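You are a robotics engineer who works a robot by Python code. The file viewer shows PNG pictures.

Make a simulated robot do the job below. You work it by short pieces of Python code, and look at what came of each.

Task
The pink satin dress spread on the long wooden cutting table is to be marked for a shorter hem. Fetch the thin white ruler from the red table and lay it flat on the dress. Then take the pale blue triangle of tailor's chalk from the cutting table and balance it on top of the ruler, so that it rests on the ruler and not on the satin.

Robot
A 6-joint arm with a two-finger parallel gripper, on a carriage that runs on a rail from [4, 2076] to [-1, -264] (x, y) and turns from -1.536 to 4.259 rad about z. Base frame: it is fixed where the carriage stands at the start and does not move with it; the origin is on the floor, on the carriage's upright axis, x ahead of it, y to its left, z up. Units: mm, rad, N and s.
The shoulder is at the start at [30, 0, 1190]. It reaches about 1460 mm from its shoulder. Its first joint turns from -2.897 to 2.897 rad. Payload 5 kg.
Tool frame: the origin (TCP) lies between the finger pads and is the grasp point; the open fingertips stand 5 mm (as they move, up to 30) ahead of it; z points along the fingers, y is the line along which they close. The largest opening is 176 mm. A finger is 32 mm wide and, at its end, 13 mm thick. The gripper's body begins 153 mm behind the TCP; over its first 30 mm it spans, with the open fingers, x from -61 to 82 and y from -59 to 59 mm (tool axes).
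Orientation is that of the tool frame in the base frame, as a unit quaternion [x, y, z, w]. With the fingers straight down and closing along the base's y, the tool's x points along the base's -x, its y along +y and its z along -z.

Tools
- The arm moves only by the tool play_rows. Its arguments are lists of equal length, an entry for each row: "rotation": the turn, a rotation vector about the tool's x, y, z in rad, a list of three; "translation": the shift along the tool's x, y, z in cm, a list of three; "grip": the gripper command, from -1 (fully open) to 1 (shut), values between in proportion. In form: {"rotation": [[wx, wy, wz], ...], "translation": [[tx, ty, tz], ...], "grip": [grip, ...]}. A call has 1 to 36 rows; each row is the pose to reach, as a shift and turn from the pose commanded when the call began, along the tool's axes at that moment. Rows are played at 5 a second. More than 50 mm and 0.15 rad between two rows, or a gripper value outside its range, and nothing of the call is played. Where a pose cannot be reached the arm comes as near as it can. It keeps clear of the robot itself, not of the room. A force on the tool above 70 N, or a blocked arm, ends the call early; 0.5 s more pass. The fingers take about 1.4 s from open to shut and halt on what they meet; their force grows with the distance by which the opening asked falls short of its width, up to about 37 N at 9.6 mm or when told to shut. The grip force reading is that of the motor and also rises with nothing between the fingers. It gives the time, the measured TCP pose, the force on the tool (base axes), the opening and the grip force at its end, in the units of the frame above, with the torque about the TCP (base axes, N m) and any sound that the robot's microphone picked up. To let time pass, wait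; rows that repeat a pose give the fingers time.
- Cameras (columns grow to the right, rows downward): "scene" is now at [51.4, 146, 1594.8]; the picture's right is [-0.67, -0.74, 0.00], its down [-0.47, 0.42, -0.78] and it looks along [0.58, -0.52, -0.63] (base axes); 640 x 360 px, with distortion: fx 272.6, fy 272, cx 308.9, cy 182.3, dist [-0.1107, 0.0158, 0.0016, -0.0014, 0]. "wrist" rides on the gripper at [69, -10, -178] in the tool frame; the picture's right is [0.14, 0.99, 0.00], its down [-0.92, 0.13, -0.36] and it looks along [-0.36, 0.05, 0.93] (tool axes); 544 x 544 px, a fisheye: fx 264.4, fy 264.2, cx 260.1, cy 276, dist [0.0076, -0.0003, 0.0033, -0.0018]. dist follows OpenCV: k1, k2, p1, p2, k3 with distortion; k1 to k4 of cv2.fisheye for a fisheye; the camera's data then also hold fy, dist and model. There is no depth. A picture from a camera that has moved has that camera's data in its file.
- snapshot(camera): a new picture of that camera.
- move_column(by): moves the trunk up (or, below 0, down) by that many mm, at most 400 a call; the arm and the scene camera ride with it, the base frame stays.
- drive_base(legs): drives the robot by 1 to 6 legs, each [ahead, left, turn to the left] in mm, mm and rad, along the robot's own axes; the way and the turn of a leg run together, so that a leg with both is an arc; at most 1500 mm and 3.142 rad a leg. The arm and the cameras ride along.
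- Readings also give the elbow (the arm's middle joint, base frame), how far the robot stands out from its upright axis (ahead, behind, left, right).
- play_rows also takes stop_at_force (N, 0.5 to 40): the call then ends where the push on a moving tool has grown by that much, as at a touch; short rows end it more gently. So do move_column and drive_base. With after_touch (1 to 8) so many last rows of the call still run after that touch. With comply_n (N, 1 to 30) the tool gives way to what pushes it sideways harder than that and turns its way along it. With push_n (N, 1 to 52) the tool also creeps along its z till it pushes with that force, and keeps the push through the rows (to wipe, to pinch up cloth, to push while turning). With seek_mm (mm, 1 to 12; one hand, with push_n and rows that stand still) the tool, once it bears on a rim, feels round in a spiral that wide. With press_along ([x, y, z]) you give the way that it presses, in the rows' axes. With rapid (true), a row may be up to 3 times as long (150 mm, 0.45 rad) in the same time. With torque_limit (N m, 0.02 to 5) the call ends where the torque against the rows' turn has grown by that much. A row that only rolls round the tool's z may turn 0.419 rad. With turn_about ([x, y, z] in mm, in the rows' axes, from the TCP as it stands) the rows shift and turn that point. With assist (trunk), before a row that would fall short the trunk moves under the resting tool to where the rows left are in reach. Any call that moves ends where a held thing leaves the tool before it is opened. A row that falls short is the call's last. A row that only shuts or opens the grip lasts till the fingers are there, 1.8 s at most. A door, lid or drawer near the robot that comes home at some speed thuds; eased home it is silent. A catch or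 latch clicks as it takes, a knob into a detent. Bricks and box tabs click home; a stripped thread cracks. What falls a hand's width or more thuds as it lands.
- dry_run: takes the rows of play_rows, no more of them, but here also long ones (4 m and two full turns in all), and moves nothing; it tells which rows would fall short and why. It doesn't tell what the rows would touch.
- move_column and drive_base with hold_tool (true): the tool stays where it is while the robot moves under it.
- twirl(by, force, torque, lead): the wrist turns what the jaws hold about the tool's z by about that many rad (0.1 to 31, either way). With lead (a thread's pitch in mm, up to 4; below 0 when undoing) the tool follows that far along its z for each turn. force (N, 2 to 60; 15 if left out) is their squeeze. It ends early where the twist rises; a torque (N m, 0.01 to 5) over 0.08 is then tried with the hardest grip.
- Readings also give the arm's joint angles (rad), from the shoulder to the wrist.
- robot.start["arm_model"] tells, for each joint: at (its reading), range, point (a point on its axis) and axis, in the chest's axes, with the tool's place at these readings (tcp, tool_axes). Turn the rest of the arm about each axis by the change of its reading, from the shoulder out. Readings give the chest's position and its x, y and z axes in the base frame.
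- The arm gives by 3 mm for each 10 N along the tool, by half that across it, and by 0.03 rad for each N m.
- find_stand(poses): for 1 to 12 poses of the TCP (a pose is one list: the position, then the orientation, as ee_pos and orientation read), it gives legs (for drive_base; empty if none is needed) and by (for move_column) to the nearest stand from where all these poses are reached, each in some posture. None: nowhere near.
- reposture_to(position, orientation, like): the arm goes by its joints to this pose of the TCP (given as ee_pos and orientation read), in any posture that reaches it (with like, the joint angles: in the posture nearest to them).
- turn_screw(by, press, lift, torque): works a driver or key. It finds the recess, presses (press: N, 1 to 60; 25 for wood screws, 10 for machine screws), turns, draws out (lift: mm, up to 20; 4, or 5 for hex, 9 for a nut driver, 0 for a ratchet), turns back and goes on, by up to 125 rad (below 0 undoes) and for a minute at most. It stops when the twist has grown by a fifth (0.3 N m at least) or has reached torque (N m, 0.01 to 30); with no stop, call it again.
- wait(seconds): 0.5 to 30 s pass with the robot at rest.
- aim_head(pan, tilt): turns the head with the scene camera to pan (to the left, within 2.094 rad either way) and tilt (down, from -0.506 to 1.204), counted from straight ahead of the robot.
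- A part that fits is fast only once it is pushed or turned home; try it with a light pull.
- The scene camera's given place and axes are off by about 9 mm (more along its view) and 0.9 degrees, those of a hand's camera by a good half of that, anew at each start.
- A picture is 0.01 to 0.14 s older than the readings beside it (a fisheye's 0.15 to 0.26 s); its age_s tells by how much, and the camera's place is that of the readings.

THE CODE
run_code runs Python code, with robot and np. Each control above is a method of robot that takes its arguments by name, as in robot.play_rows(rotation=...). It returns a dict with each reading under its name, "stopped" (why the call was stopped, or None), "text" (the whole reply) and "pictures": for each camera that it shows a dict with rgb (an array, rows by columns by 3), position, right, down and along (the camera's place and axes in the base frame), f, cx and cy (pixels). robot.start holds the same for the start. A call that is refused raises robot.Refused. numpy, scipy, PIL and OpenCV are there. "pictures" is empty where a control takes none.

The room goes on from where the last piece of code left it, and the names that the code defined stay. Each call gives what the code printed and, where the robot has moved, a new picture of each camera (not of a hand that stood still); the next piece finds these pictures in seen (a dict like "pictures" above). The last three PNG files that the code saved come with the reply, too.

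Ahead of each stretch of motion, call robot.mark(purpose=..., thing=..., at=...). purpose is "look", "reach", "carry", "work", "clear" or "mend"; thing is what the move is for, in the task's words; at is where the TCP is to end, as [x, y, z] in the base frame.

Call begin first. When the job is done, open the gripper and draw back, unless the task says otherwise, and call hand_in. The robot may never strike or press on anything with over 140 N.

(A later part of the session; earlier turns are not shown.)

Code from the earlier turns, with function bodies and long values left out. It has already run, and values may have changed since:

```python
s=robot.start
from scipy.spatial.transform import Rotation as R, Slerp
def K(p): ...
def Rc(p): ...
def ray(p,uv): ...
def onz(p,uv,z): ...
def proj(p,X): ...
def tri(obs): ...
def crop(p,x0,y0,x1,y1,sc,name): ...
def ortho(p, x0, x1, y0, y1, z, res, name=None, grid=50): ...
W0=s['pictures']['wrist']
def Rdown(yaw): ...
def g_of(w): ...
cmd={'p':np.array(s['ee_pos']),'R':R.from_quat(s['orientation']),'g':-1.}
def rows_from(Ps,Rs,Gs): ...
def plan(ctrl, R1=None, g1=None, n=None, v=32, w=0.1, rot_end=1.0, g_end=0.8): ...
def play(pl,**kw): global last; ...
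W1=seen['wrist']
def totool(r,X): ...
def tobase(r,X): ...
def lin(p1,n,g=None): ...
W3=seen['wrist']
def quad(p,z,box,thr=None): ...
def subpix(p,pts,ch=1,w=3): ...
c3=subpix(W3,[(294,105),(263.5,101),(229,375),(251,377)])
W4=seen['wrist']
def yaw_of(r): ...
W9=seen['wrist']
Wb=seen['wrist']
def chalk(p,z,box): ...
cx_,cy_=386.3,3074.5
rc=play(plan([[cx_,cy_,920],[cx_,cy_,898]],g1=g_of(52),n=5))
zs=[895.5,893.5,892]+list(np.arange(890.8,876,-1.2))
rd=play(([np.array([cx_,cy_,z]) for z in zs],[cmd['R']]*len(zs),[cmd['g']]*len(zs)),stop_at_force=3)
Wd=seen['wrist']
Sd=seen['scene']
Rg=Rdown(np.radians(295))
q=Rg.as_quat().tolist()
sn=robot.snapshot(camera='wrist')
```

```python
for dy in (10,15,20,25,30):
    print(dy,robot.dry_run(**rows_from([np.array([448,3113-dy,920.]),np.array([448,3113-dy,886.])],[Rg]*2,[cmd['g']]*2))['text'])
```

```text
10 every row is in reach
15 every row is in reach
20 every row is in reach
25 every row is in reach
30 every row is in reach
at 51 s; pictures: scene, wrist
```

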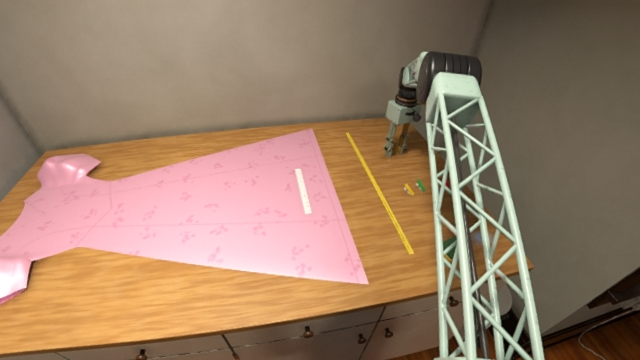

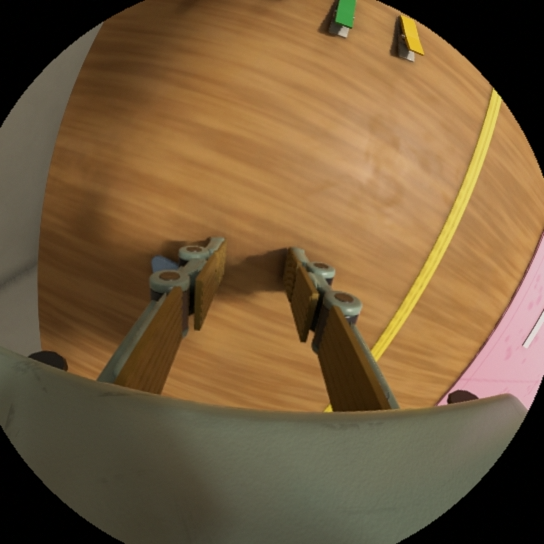

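```python
robot.mark(purpose='mend',thing="pale blue triangle of tailor's chalk",at=[448,3111,916])
Ps,Rs,Gs=plan([[cx_,cy_,925],[cx_+5,cy_,925],[448,3080,917]],Rg,g_of(56),n=9)
rv=(cmd['R'].inv()*Rg).as_rotvec(); t=np.clip((np.arange(1,10)-3)/6,0,1)
Rs=[cmd['R']*R.from_rotvec(rv*(3*k*k-2*k**3)) for k in t]; Gs=[g_of(52)]*4+[g_of(56)]*5
re_=play((Ps,Rs,Gs))
d=1.5687-1.541
rf=robot.drive_base(legs=[[32*np.cos(d),32*np.sin(d),0]]);print(rf['text'],rf['stopped'])
```

```text
clock: 52.9
ee_pos: [450.9, 3079.3, 916.9]
orientation: [0.843, -0.539, -0.002, 0.003]
contact_force: [0.5, -0.3, -0.9]
wrist_torque: [0.0, 0.03, -0.03]
finger_gap: 55.6
grasp_force: 0.1
joint angles: [0.387, 1.278, 0.0, 0.567, 0.005, 1.3, -0.852]
elbow: [264.1, 2654.2, 1335.6]
joints allow a turn about the tool's z of: [3.84, -2.094]
trunk travel left (down, up): [-157.0, 193.0]
robot x, y, heading: [1.3, 2042.0, 1.541]
stands out: [1111.0, 2541.0, 347.0, 485.0]
chest position: [4.5, 2044.2, 1190.0]
chest axes: [[0.0313, 0.9995, -0.0001], [-0.9995, 0.0313, 0.0], [0.0, 0.0001, 1.0]]
head pan, tilt: [-0.15, 0.719]
STOPPED: None
clock: 53.9
ee_pos: [448.8, 3106.3, 917.2]
orientation: [0.842, -0.54, -0.001, 0.002]
contact_force: [0.3, -0.1, -0.4]
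wrist_torque: [0.03, 0.01, 0.03]
finger_gap: 55.6
grasp_force: 0.2
joint angles: [0.386, 1.278, 0.0, 0.569, 0.003, 1.299, -0.85]
elbow: [262.6, 2682.4, 1336.8]
trunk travel left (down, up): [-157.0, 193.0]
robot x, y, heading: [1.3, 2074.8, 1.54]
stands out: [1111.0, 2569.0, 347.0, 485.0]
chest position: [3.8, 2071.3, 1190.1]
chest axes: [[0.0313, 0.9995, 0.0], [-0.9995, 0.0313, 0.0], [0.0, 0.0, 1.0]]
head pan, tilt: [-0.15, 0.719] None
at 54 s; pictures: scene, wrist
```

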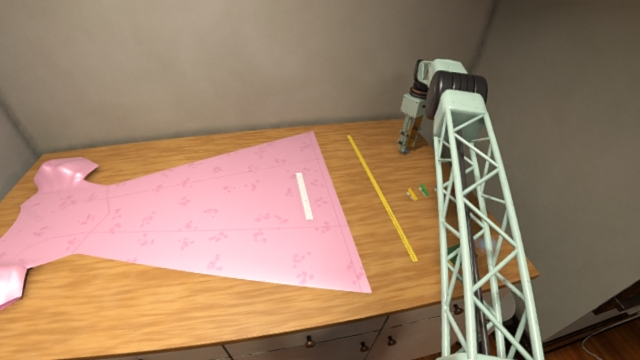

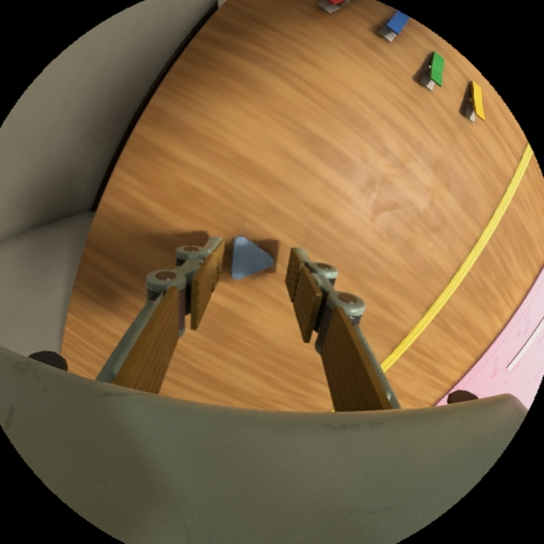

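```python
Wf=seen['wrist']
C,an=chalk(Wf,864,(420,490,3075,3150))
_=ortho(Wf,400,510,3060,3170,864,0.13,'a.png',grid=10)
print(Wf['position'],totool(rf,Wf['position']))
print(totool(rf,np.r_[C,864]))
```

```text
-33.9 -13.9 22.2
86.1 -14.0 22.7
206.1 -13.6 21.9
[ 457.316 3115.144]
[ 487.5 3048.1 1095. ] [  69.122  -10.105 -177.814]
[ -4.511 -11.665  53.147]
at 54 s; pictures: a.png
```

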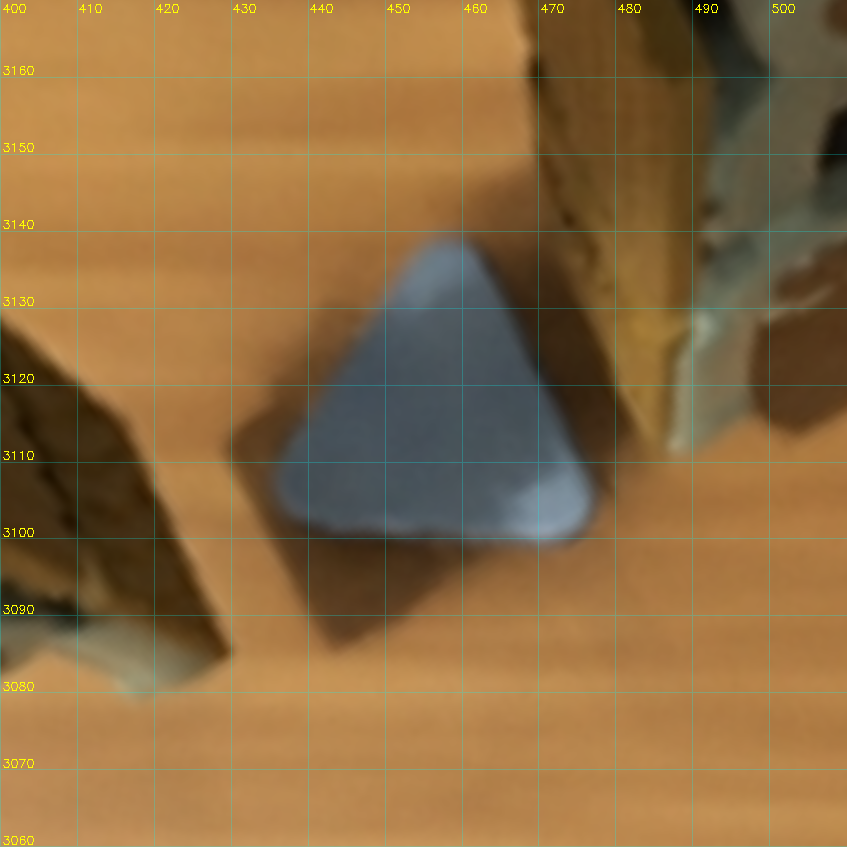

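```python
R0=R.from_quat(s['orientation']).inv()
def intool(p):
    q=dict(p); q['position']=totool(s,W0['position'])
    for k in('right','down','along'): q[k]=R0.apply(W0[k])
    return q
T=intool(W1)
print(onz(T,[(226.2,238.3),(223.2,273),(288.2,247),(282,281)],30))
print(onz(intool(W4),c3,28), onz(intool(W4),c3,28).mean(0))
chalk(intool(Wf),53,(-40,40,-45,35))
def tcp_of(p):
    Rt=Rc(p)@np.linalg.inv(Rc(T)); return p['position']-Rt@T['position'], np.degrees(np.arctan2(Rt[1,0],Rt[0,0]))
for w in (W3,W9,Wb,Wd,Wf): print(tcp_of(w))
```

```text
[[ 17.531 -30.415  30.   ]
 [-12.859 -30.032  30.   ]
 [ 17.167  20.667  30.   ]
 [-13.243  20.59   30.   ]]
[[ 130.458    7.66    28.   ]
 [ 130.748  -15.51    28.   ]
 [-123.77   -16.778   28.   ]
 [-123.531    6.869   28.   ]] [ 3.476 -4.44  28.   ]
-31.3 -14.0 22.2
88.7 -13.6 21.9
208.7 -14.2 22.8
[ -4.721 -11.163]
(array([ 782.705, -339.255,  789.207]), np.float64(-98.77597929709773))
(array([ -72.266, 2903.422,  892.454]), np.float64(-89.93883578703347))
(array([ 389.251, 3078.759,  933.326]), np.float64(-75.33684099181181))
(array([ 386.216, 3073.258,  888.745]), np.float64(-75.2043094501068))
(array([ 449.116, 3106.56 ,  916.123]), np.float64(-65.25503006682048))
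at 54 s; pictures: none, as the robot has not moved
```

```python
cmd['p']=np.array([448.3,3106.6,917.]); cmd['R']=Rdown(np.radians(294.8))
robot.mark(purpose='reach',thing="pale blue triangle of tailor's chalk",at=[447.7,3113.2,889.3])
pl=plan([[447.7,3113.2,912],[447.7,3113.2,903],[447.7,3113.2,889.3]],Rdown(np.radians(296)),n=9)
print(robot.dry_run(**rows_from(*pl))['text'])
rg=play(pl,stop_at_force=4)
```

```text
every row is in reach
clock: 56.0
ee_pos: [447.5, 3112.9, 890.4]
orientation: [0.846, -0.532, -0.001, 0.003]
contact_force: [-0.4, 1.0, 0.5]
wrist_torque: [0.03, 0.0, 0.0]
finger_gap: 55.6
grasp_force: 0.1
joint angles: [0.382, 1.321, 0.0, 0.524, 0.003, 1.302, -0.864]
elbow: [262.5, 2689.3, 1307.6]
joints allow a turn about the tool's z of: [3.84, -2.094]
trunk travel left (down, up): [-157.0, 193.0]
robot x, y, heading: [1.3, 2074.8, 1.54]
stands out: [1118.0, 2569.0, 347.0, 483.0]
chest position: [3.8, 2071.3, 1190.1]
chest axes: [[0.0313, 0.9995, 0.0001], [-0.9995, 0.0313, 0.0], [0.0, -0.0001, 1.0]]
head pan, tilt: [-0.15, 0.719]
STOPPED: None
at 56 s; pictures: scene, wrist
```

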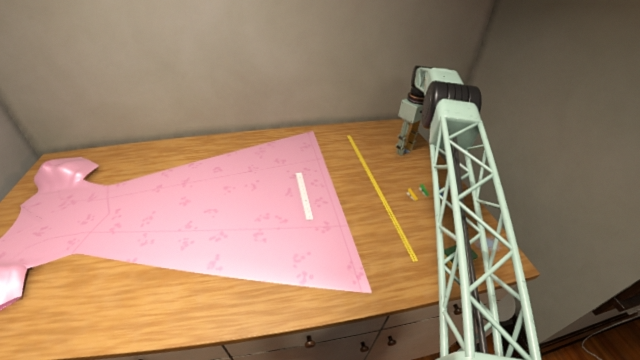

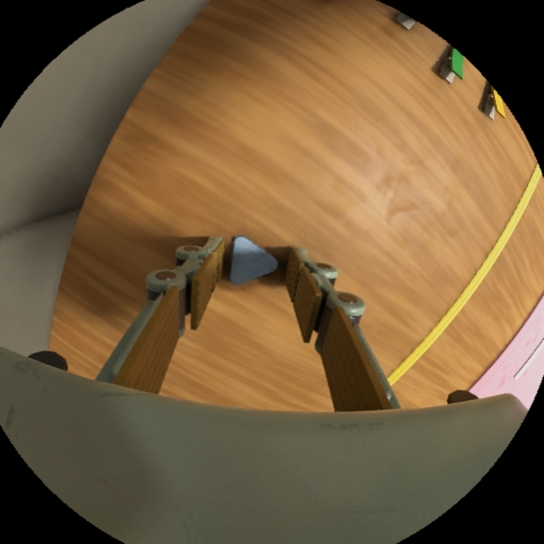

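```python
Wg=seen['wrist'];print(tcp_of(Wg))
chalk(intool(Wg),26,(-40,40,-30,20))
crop(Wg,190,215,330,315,8,'a.png')
```

```text
(array([ 447.507, 3113.79 ,  890.024]), np.float64(-64.23774689774265))
-29.8 -14.4 22.2
90.2 -14.2 21.5
210.2 -13.7 22.9
[ 2.13  -9.318]
at 56 s; pictures: a.png
```

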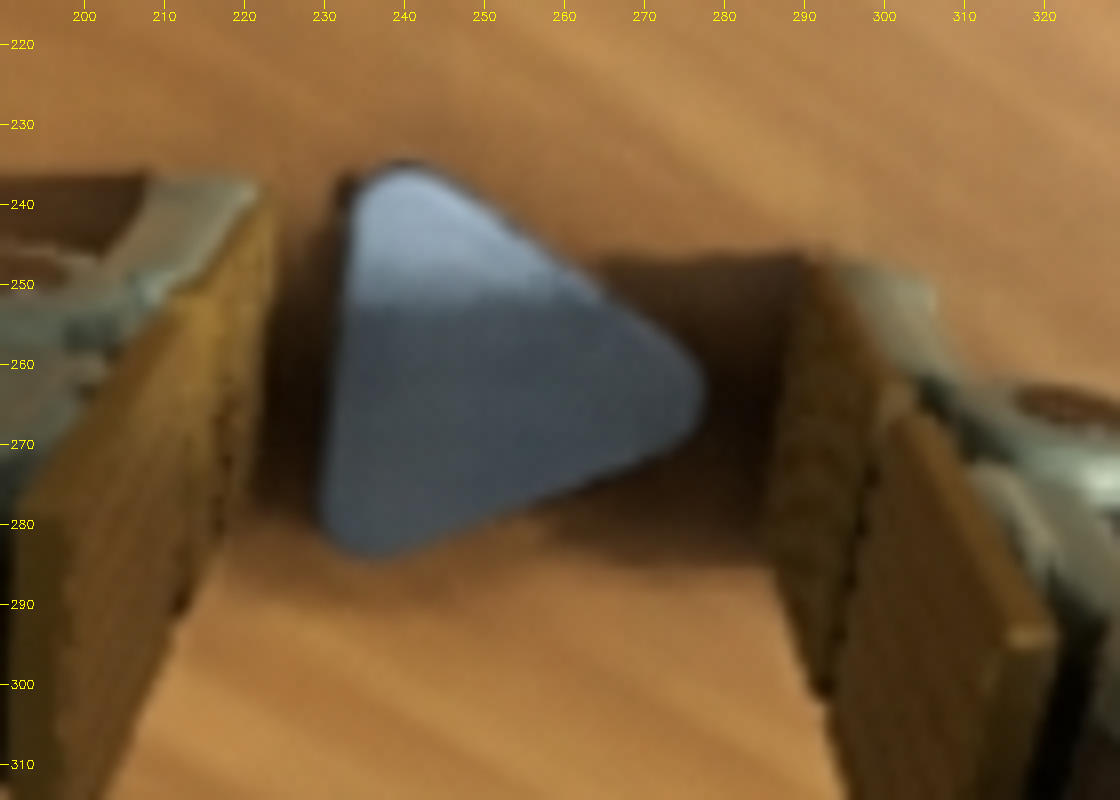

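```python
ws=[50,45,41,37,32.5,32.5,32.5,32.5]
rh=play(([np.array([447.7,3113.2,889.1])]*len(ws),[cmd['R']]*len(ws),[g_of(w) for w in ws]))
```

```text
clock: 58.4
ee_pos: [447.8, 3114.0, 888.3]
orientation: [0.846, -0.532, 0.0, 0.002]
contact_force: [1.0, 0.8, 0.4]
mean force: [0.02, 0.13, 0.89]
wrist_torque: [0.03, 0.04, 0.0]
finger_gap: 39.2
grasp_force: 19.7
joint angles: [0.382, 1.321, 0.0, 0.522, 0.002, 1.302, -0.862]
elbow: [262.8, 2688.1, 1303.9]
joints allow a turn about the tool's z of: [3.84, -2.094]
trunk travel left (down, up): [-157.0, 193.0]
robot x, y, heading: [1.3, 2074.8, 1.54]
stands out: [1119.0, 2569.0, 347.0, 483.0]
chest position: [3.8, 2071.4, 1190.1]
chest axes: [[0.0313, 0.9995, 0.0], [-0.9995, 0.0313, 0.0], [0.0, 0.0, 1.0]]
head pan, tilt: [-0.15, 0.719]
STOPPED: None
at 58 s; pictures: scene, wrist
```

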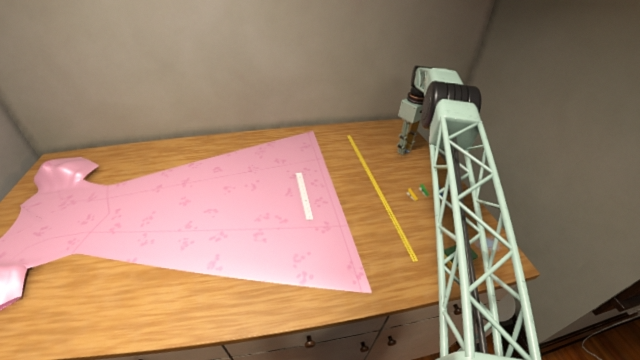

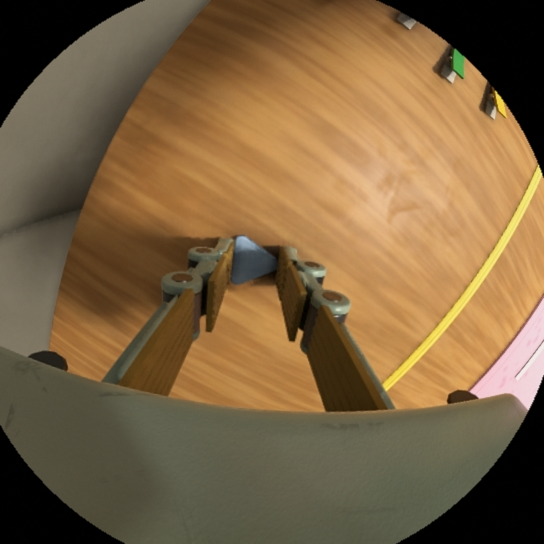

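```python
Wh=seen['wrist']
robot.mark(purpose='carry',thing="pale blue triangle of tailor's chalk",at=[-76,2901,895])
n=22
Ps,Rs,Gs=plan([[445,3106,990],[200,3010,985],[-76,2901,980],[-76,2901,912]],Rdown(np.radians(270)),n=n)
rv=(cmd['R'].inv()*Rs[-1]).as_rotvec(); t=np.clip((np.arange(1,n+1)-2)/17,0,1)
Rs=[cmd['R']*R.from_rotvec(rv*(3*k*k-2*k**3)) for k in t]
dr=robot.dry_run(**rows_from(Ps,Rs,Gs))['text'];print(dr)
if 'every row' in dr: ri=play((Ps,Rs,Gs))
```

```text
every row is in reach
clock: 63.3
ee_pos: [-74.4, 2902.6, 916.1]
orientation: [-0.707, 0.707, 0.002, -0.001]
contact_force: [0.6, 0.4, 0.5]
wrist_torque: [0.02, 0.0, 0.01]
finger_gap: 39.2
grasp_force: 19.6
joint angles: [-0.129, 0.803, 0.0, 1.731, 0.009, 0.606, 0.093]
elbow: [-45.7, 2600.2, 1611.0]
joints allow a turn about the tool's z of: [2.793, -2.967]
trunk travel left (down, up): [-157.0, 193.0]
robot x, y, heading: [1.3, 2074.8, 1.54]
stands out: [889.0, 2569.0, 347.0, 247.0]
chest position: [3.8, 2071.3, 1190.1]
chest axes: [[0.0312, 0.9995, 0.0001], [-0.9995, 0.0312, 0.0], [-0.0001, -0.0001, 1.0]]
head pan, tilt: [-0.15, 0.719]
STOPPED: None
at 63 s; pictures: scene, wrist
```

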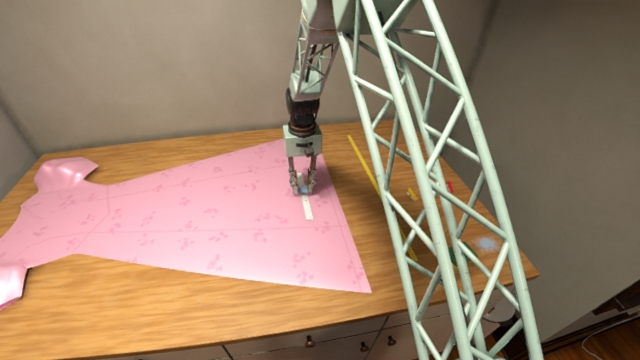

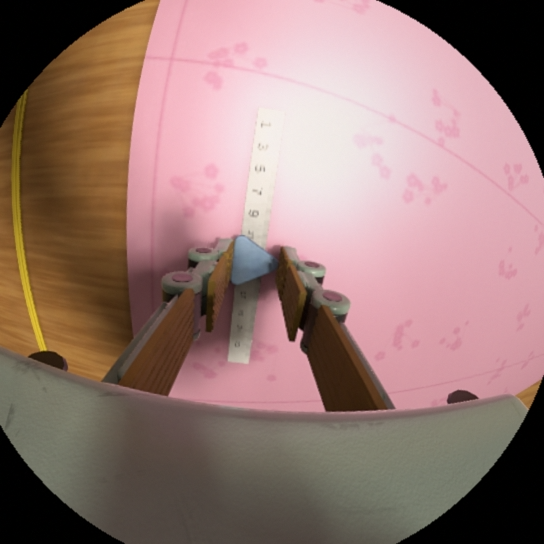

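```python
sn=robot.snapshot(camera='wrist');Wi=sn['pictures']['wrist'];print(tcp_of(Wi),tcp_of(seen['wrist']))
Ti=intool(Wi)
chalk(Ti,26,(-40,40,-30,20))
zr=tcp_of(Wi)[0][2]-864.7
a=ortho(Ti,-150,150,-45,35,zr,0.2,'a.png',grid=10).astype(float)
def ruler_edges(a,x0=-150,y1=35,res=0.2,xs=(-115,-90,-60,45,70,100,120)):
    for x in xs:
        c=int((x-x0)/res);b=a[:,c-25:c+25].mean(1);f=b[:,1]/b[:,0]
        ys=y1-np.arange(len(f))*res
        mid=(ys>-30)&(ys<14)
        th=(np.percentile(f[mid],80)+np.percentile(f[mid],15))/2
        i=np.where((f>th)&mid)[0];print(x,round(ys[i[0]],1),round(ys[i[-1]],1),round((ys[i[0]]+ys[i[-1]])/2,1))
ruler_edges(a)
```

```text
(array([ -74.694, 2902.528,  913.562]), np.float64(-90.12269954748002)) (array([ -74.694, 2902.528,  913.562]), np.float64(-90.12269954748002))
-30.5 -15.0 22.8
89.5 -13.6 20.3
209.5 -15.1 23.4
[ 1.948 -9.156]
-115 3.4 -20.0 -8.3
-90 3.6 -20.0 -8.2
-60 3.4 -20.0 -8.3
45 13.8 -19.8 -3.0
70 13.8 -19.6 -2.9
100 13.8 -19.4 -2.8
120 13.8 -19.4 -2.8
at 63 s; pictures: a.png
```

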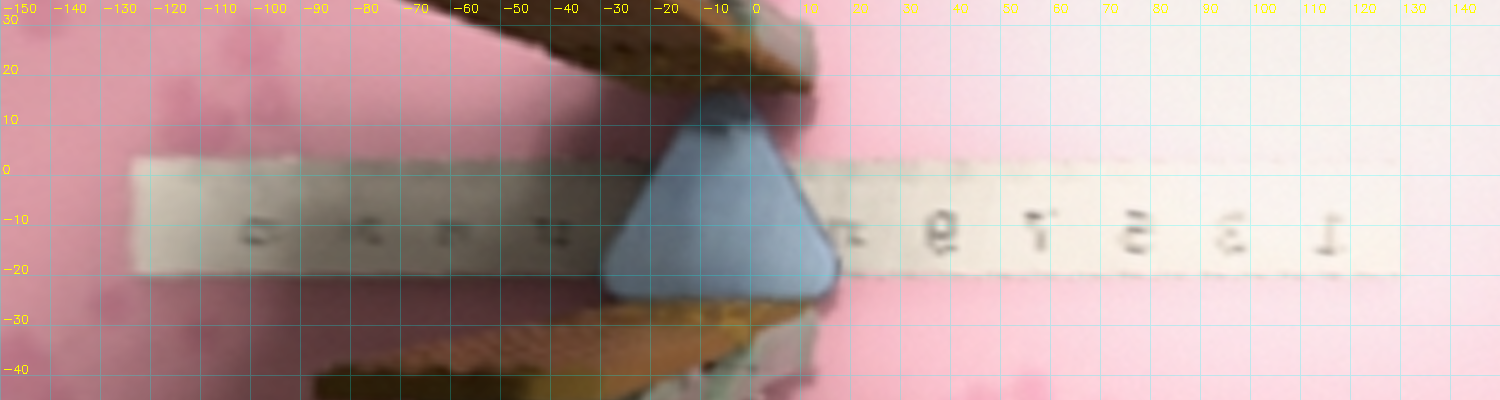

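```python
zs=[908.5,905,902,899.5,898]+list(np.arange(897,885,-1.0))
rj=play(([np.array([-76,2901,z]) for z in zs],[cmd['R']]*len(zs),[cmd['g']]*len(zs)),stop_at_force=2.5)
```

```text
clock: 66.5
ee_pos: [-74.5, 2899.7, 895.3]
orientation: [-0.707, 0.707, 0.002, -0.001]
contact_force: [-0.4, -0.4, 0.9]
wrist_torque: [-0.01, 0.01, -0.01]
finger_gap: 39.2
grasp_force: 19.4
joint angles: [-0.129, 0.826, 0.0, 1.737, 0.009, 0.578, 0.093]
elbow: [-45.8, 2606.6, 1596.0]
joints allow a turn about the tool's z of: [2.793, -2.967]
trunk travel left (down, up): [-157.0, 193.0]
robot x, y, heading: [1.3, 2074.8, 1.54]
stands out: [888.0, 2569.0, 347.0, 247.0]
chest position: [3.8, 2071.4, 1190.1]
chest axes: [[0.0313, 0.9995, 0.0001], [-0.9995, 0.0313, 0.0], [0.0, -0.0001, 1.0]]
head pan, tilt: [-0.15, 0.719]
stopped in row 13: the force on the tool changed by as much as was asked; the commanded pose now lies on the row's line, as far along as the tool got
STOPPED: stopped in row 13: the force on the tool changed by as much as was asked; the commanded pose now lies on the row's line, as far along as the tool got
at 66 s; pictures: scene, wrist
```

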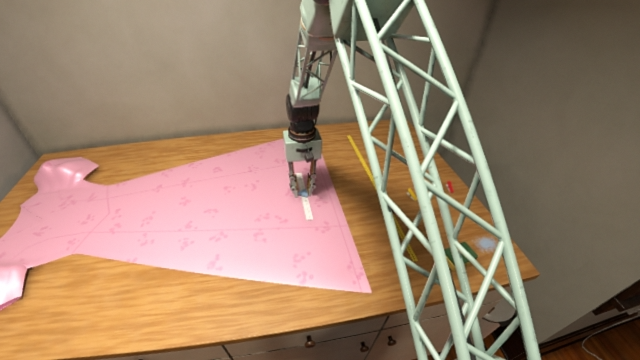

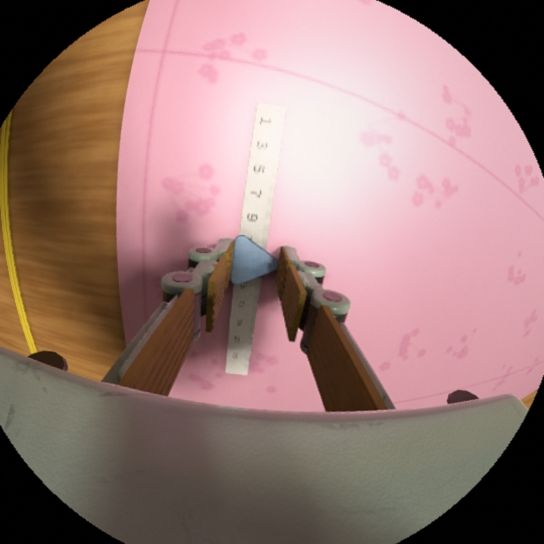

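```python
Wj=seen['wrist']
cmd['p']=np.array([-76,2901,895.3])
robot.mark(purpose='clear',thing="pale blue triangle of tailor's chalk",at=[-50,2820,1060])
ws=[36,39.5,43,47,52,57,60,60]
rk=play(([cmd['p'].copy()]*len(ws),[cmd['R']]*len(ws),[g_of(w) for w in ws]))
Wk=robot.snapshot(camera='wrist')['pictures']['wrist']
_=ortho(intool(Wk),-150,150,-45,35,28,0.2,'a.png',grid=10)
Ck,_=chalk(intool(Wk),26,(-40,40,-30,20))
if rk['finger_gap']>52 and abs(Ck[1]+8.5)<4:
    rl=play(plan([[-76,2901,1000],[-50,2820,1060]],g1=g_of(110),n=10,g_end=1))
```

```text
clock: 68.5
ee_pos: [-74.5, 2899.6, 894.8]
orientation: [-0.707, 0.707, 0.002, -0.001]
contact_force: [0.0, -0.9, -0.1]
mean force: [0.15, -0.02, 0.3]
wrist_torque: [0.01, 0.01, 0.02]
finger_gap: 60.3
grasp_force: 0.0
joint angles: [-0.129, 0.826, 0.0, 1.737, 0.009, 0.578, 0.093]
elbow: [-45.8, 2606.6, 1596.0]
joints allow a turn about the tool's z of: [2.793, -2.967]
trunk travel left (down, up): [-157.0, 193.0]
robot x, y, heading: [1.3, 2074.8, 1.54]
stands out: [888.0, 2569.0, 347.0, 247.0]
chest position: [3.8, 2071.4, 1190.1]
chest axes: [[0.0313, 0.9995, 0.0], [-0.9995, 0.0313, 0.0], [0.0, 0.0, 1.0]]
head pan, tilt: [-0.15, 0.719]
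STOPPED: None
-29.7 -15.0 23.3
90.3 -14.5 22.8
210.3 -15.0 23.6
[ 1.392 -8.65 ]
clock: 70.7
ee_pos: [-48.4, 2820.6, 1060.0]
orientation: [-0.706, 0.708, 0.003, 0.001]
contact_force: [0.1, -0.6, 0.6]
wrist_torque: [0.0, -0.04, 0.0]
finger_gap: 110.4
grasp_force: 0.1
joint angles: [-0.105, 0.55, 0.0, 1.881, 0.007, 0.703, 0.07]
elbow: [-22.2, 2477.1, 1719.0]
joints allow a turn about the tool's z of: [2.793, -2.967]
trunk travel left (down, up): [-157.0, 193.0]
robot x, y, heading: [1.3, 2074.8, 1.54]
stands out: [807.0, 2569.0, 347.0, 247.0]
chest position: [3.8, 2071.3, 1190.1]
chest axes: [[0.0313, 0.9995, 0.0001], [-0.9995, 0.0313, 0.0], [0.0, -0.0001, 1.0]]
head pan, tilt: [-0.15, 0.719]
STOPPED: None
at 71 s; pictures: scene, wrist, a.png
```

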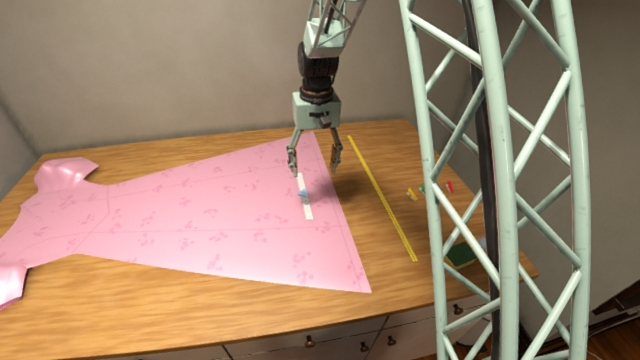

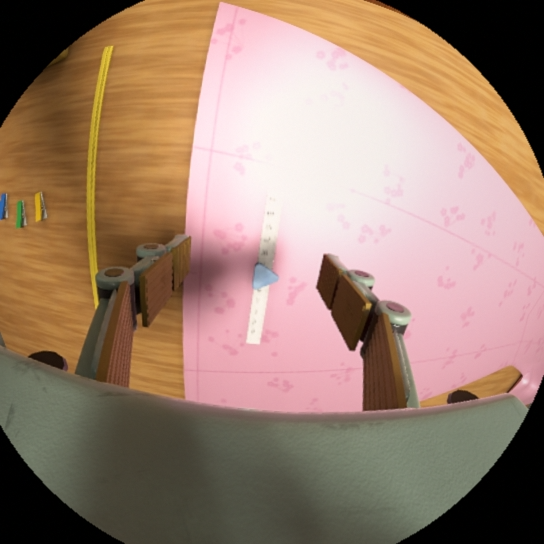

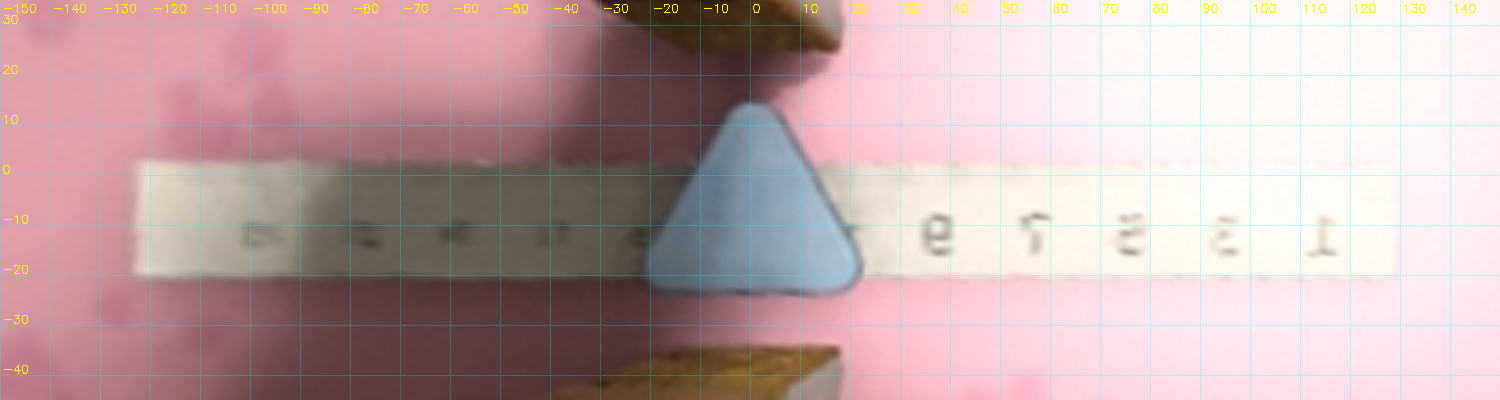

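```python
print(robot.wait(seconds=2)['text'])
Wz=robot.snapshot(camera='wrist')['pictures']['wrist'];Sz=robot.snapshot(camera='scene')['pictures']['scene']
crop(Wz,225,240,305,315,12,'a.png');crop(Sz,270,160,345,230,12,'b.png')
```

```text
clock: 72.7
ee_pos: [-48.5, 2821.0, 1059.5]
orientation: [-0.706, 0.708, 0.002, -0.001]
contact_force: [0.6, 0.1, 0.7]
mean force: [-0.02, 0.23, -0.15]
wrist_torque: [-0.02, 0.0, 0.01]
finger_gap: 110.4
grasp_force: 0.0
joint angles: [-0.105, 0.553, 0.0, 1.876, 0.005, 0.71, 0.072]
elbow: [-24.4, 2479.4, 1719.4]
trunk travel left (down, up): [-157.0, 193.0]
robot x, y, heading: [1.3, 2074.8, 1.54]
stands out: [809.0, 2569.0, 347.0, 247.0]
chest position: [3.8, 2071.4, 1190.1]
chest axes: [[0.0313, 0.9995, 0.0], [-0.9995, 0.0313, 0.0], [0.0, 0.0, 1.0]]
head pan, tilt: [-0.15, 0.719]
at 73 s; pictures: scene, wrist, a.png, b.png
```

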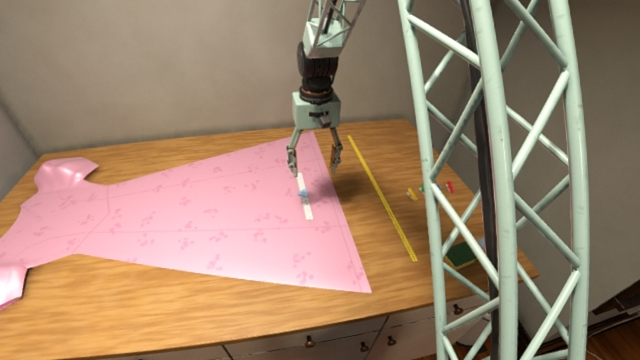

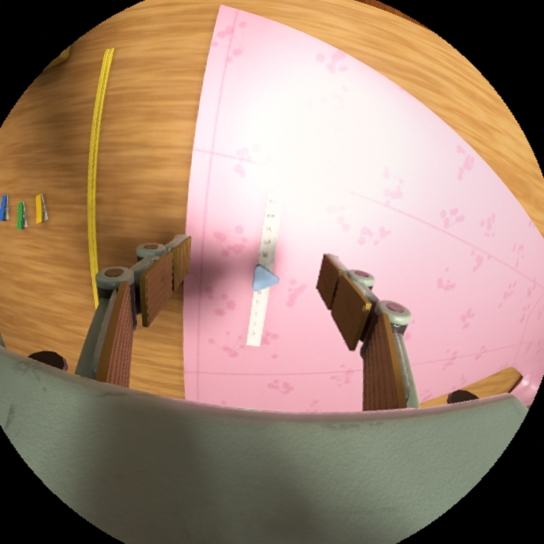

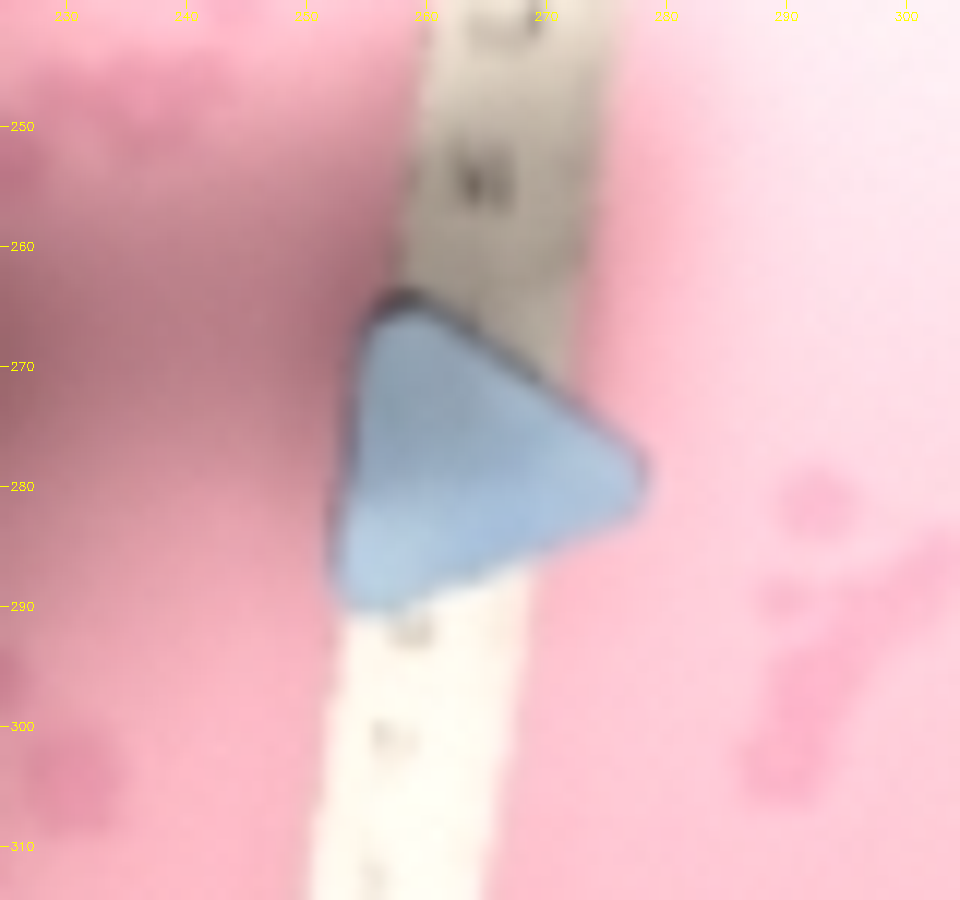

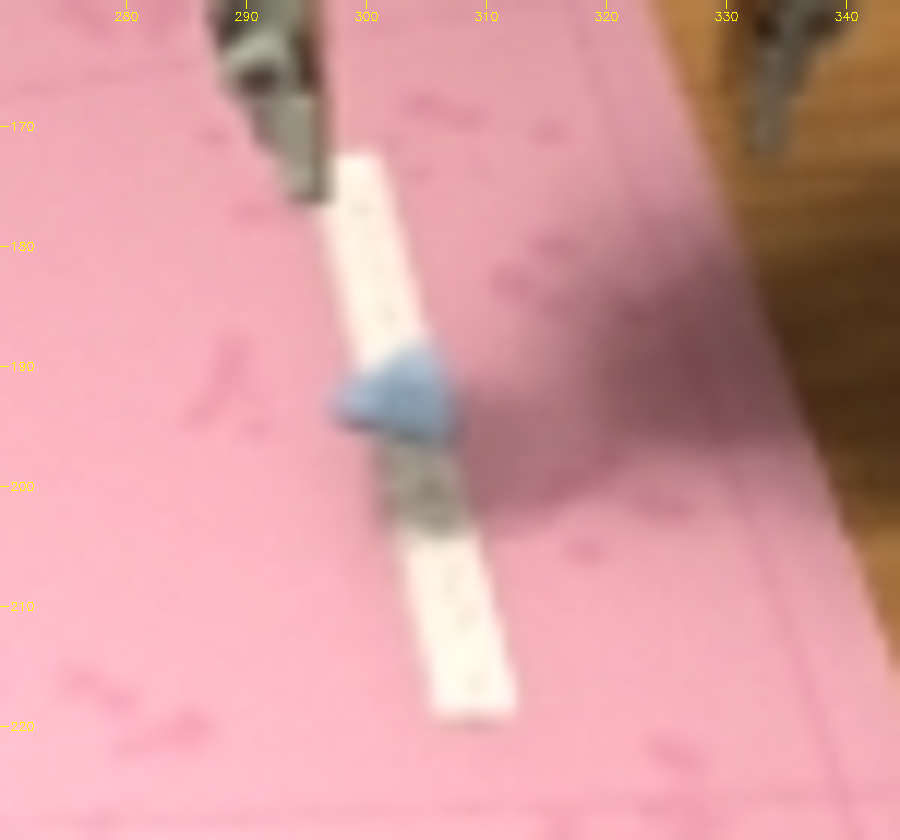

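Request:
hand_in()

```text
Handed in.
```

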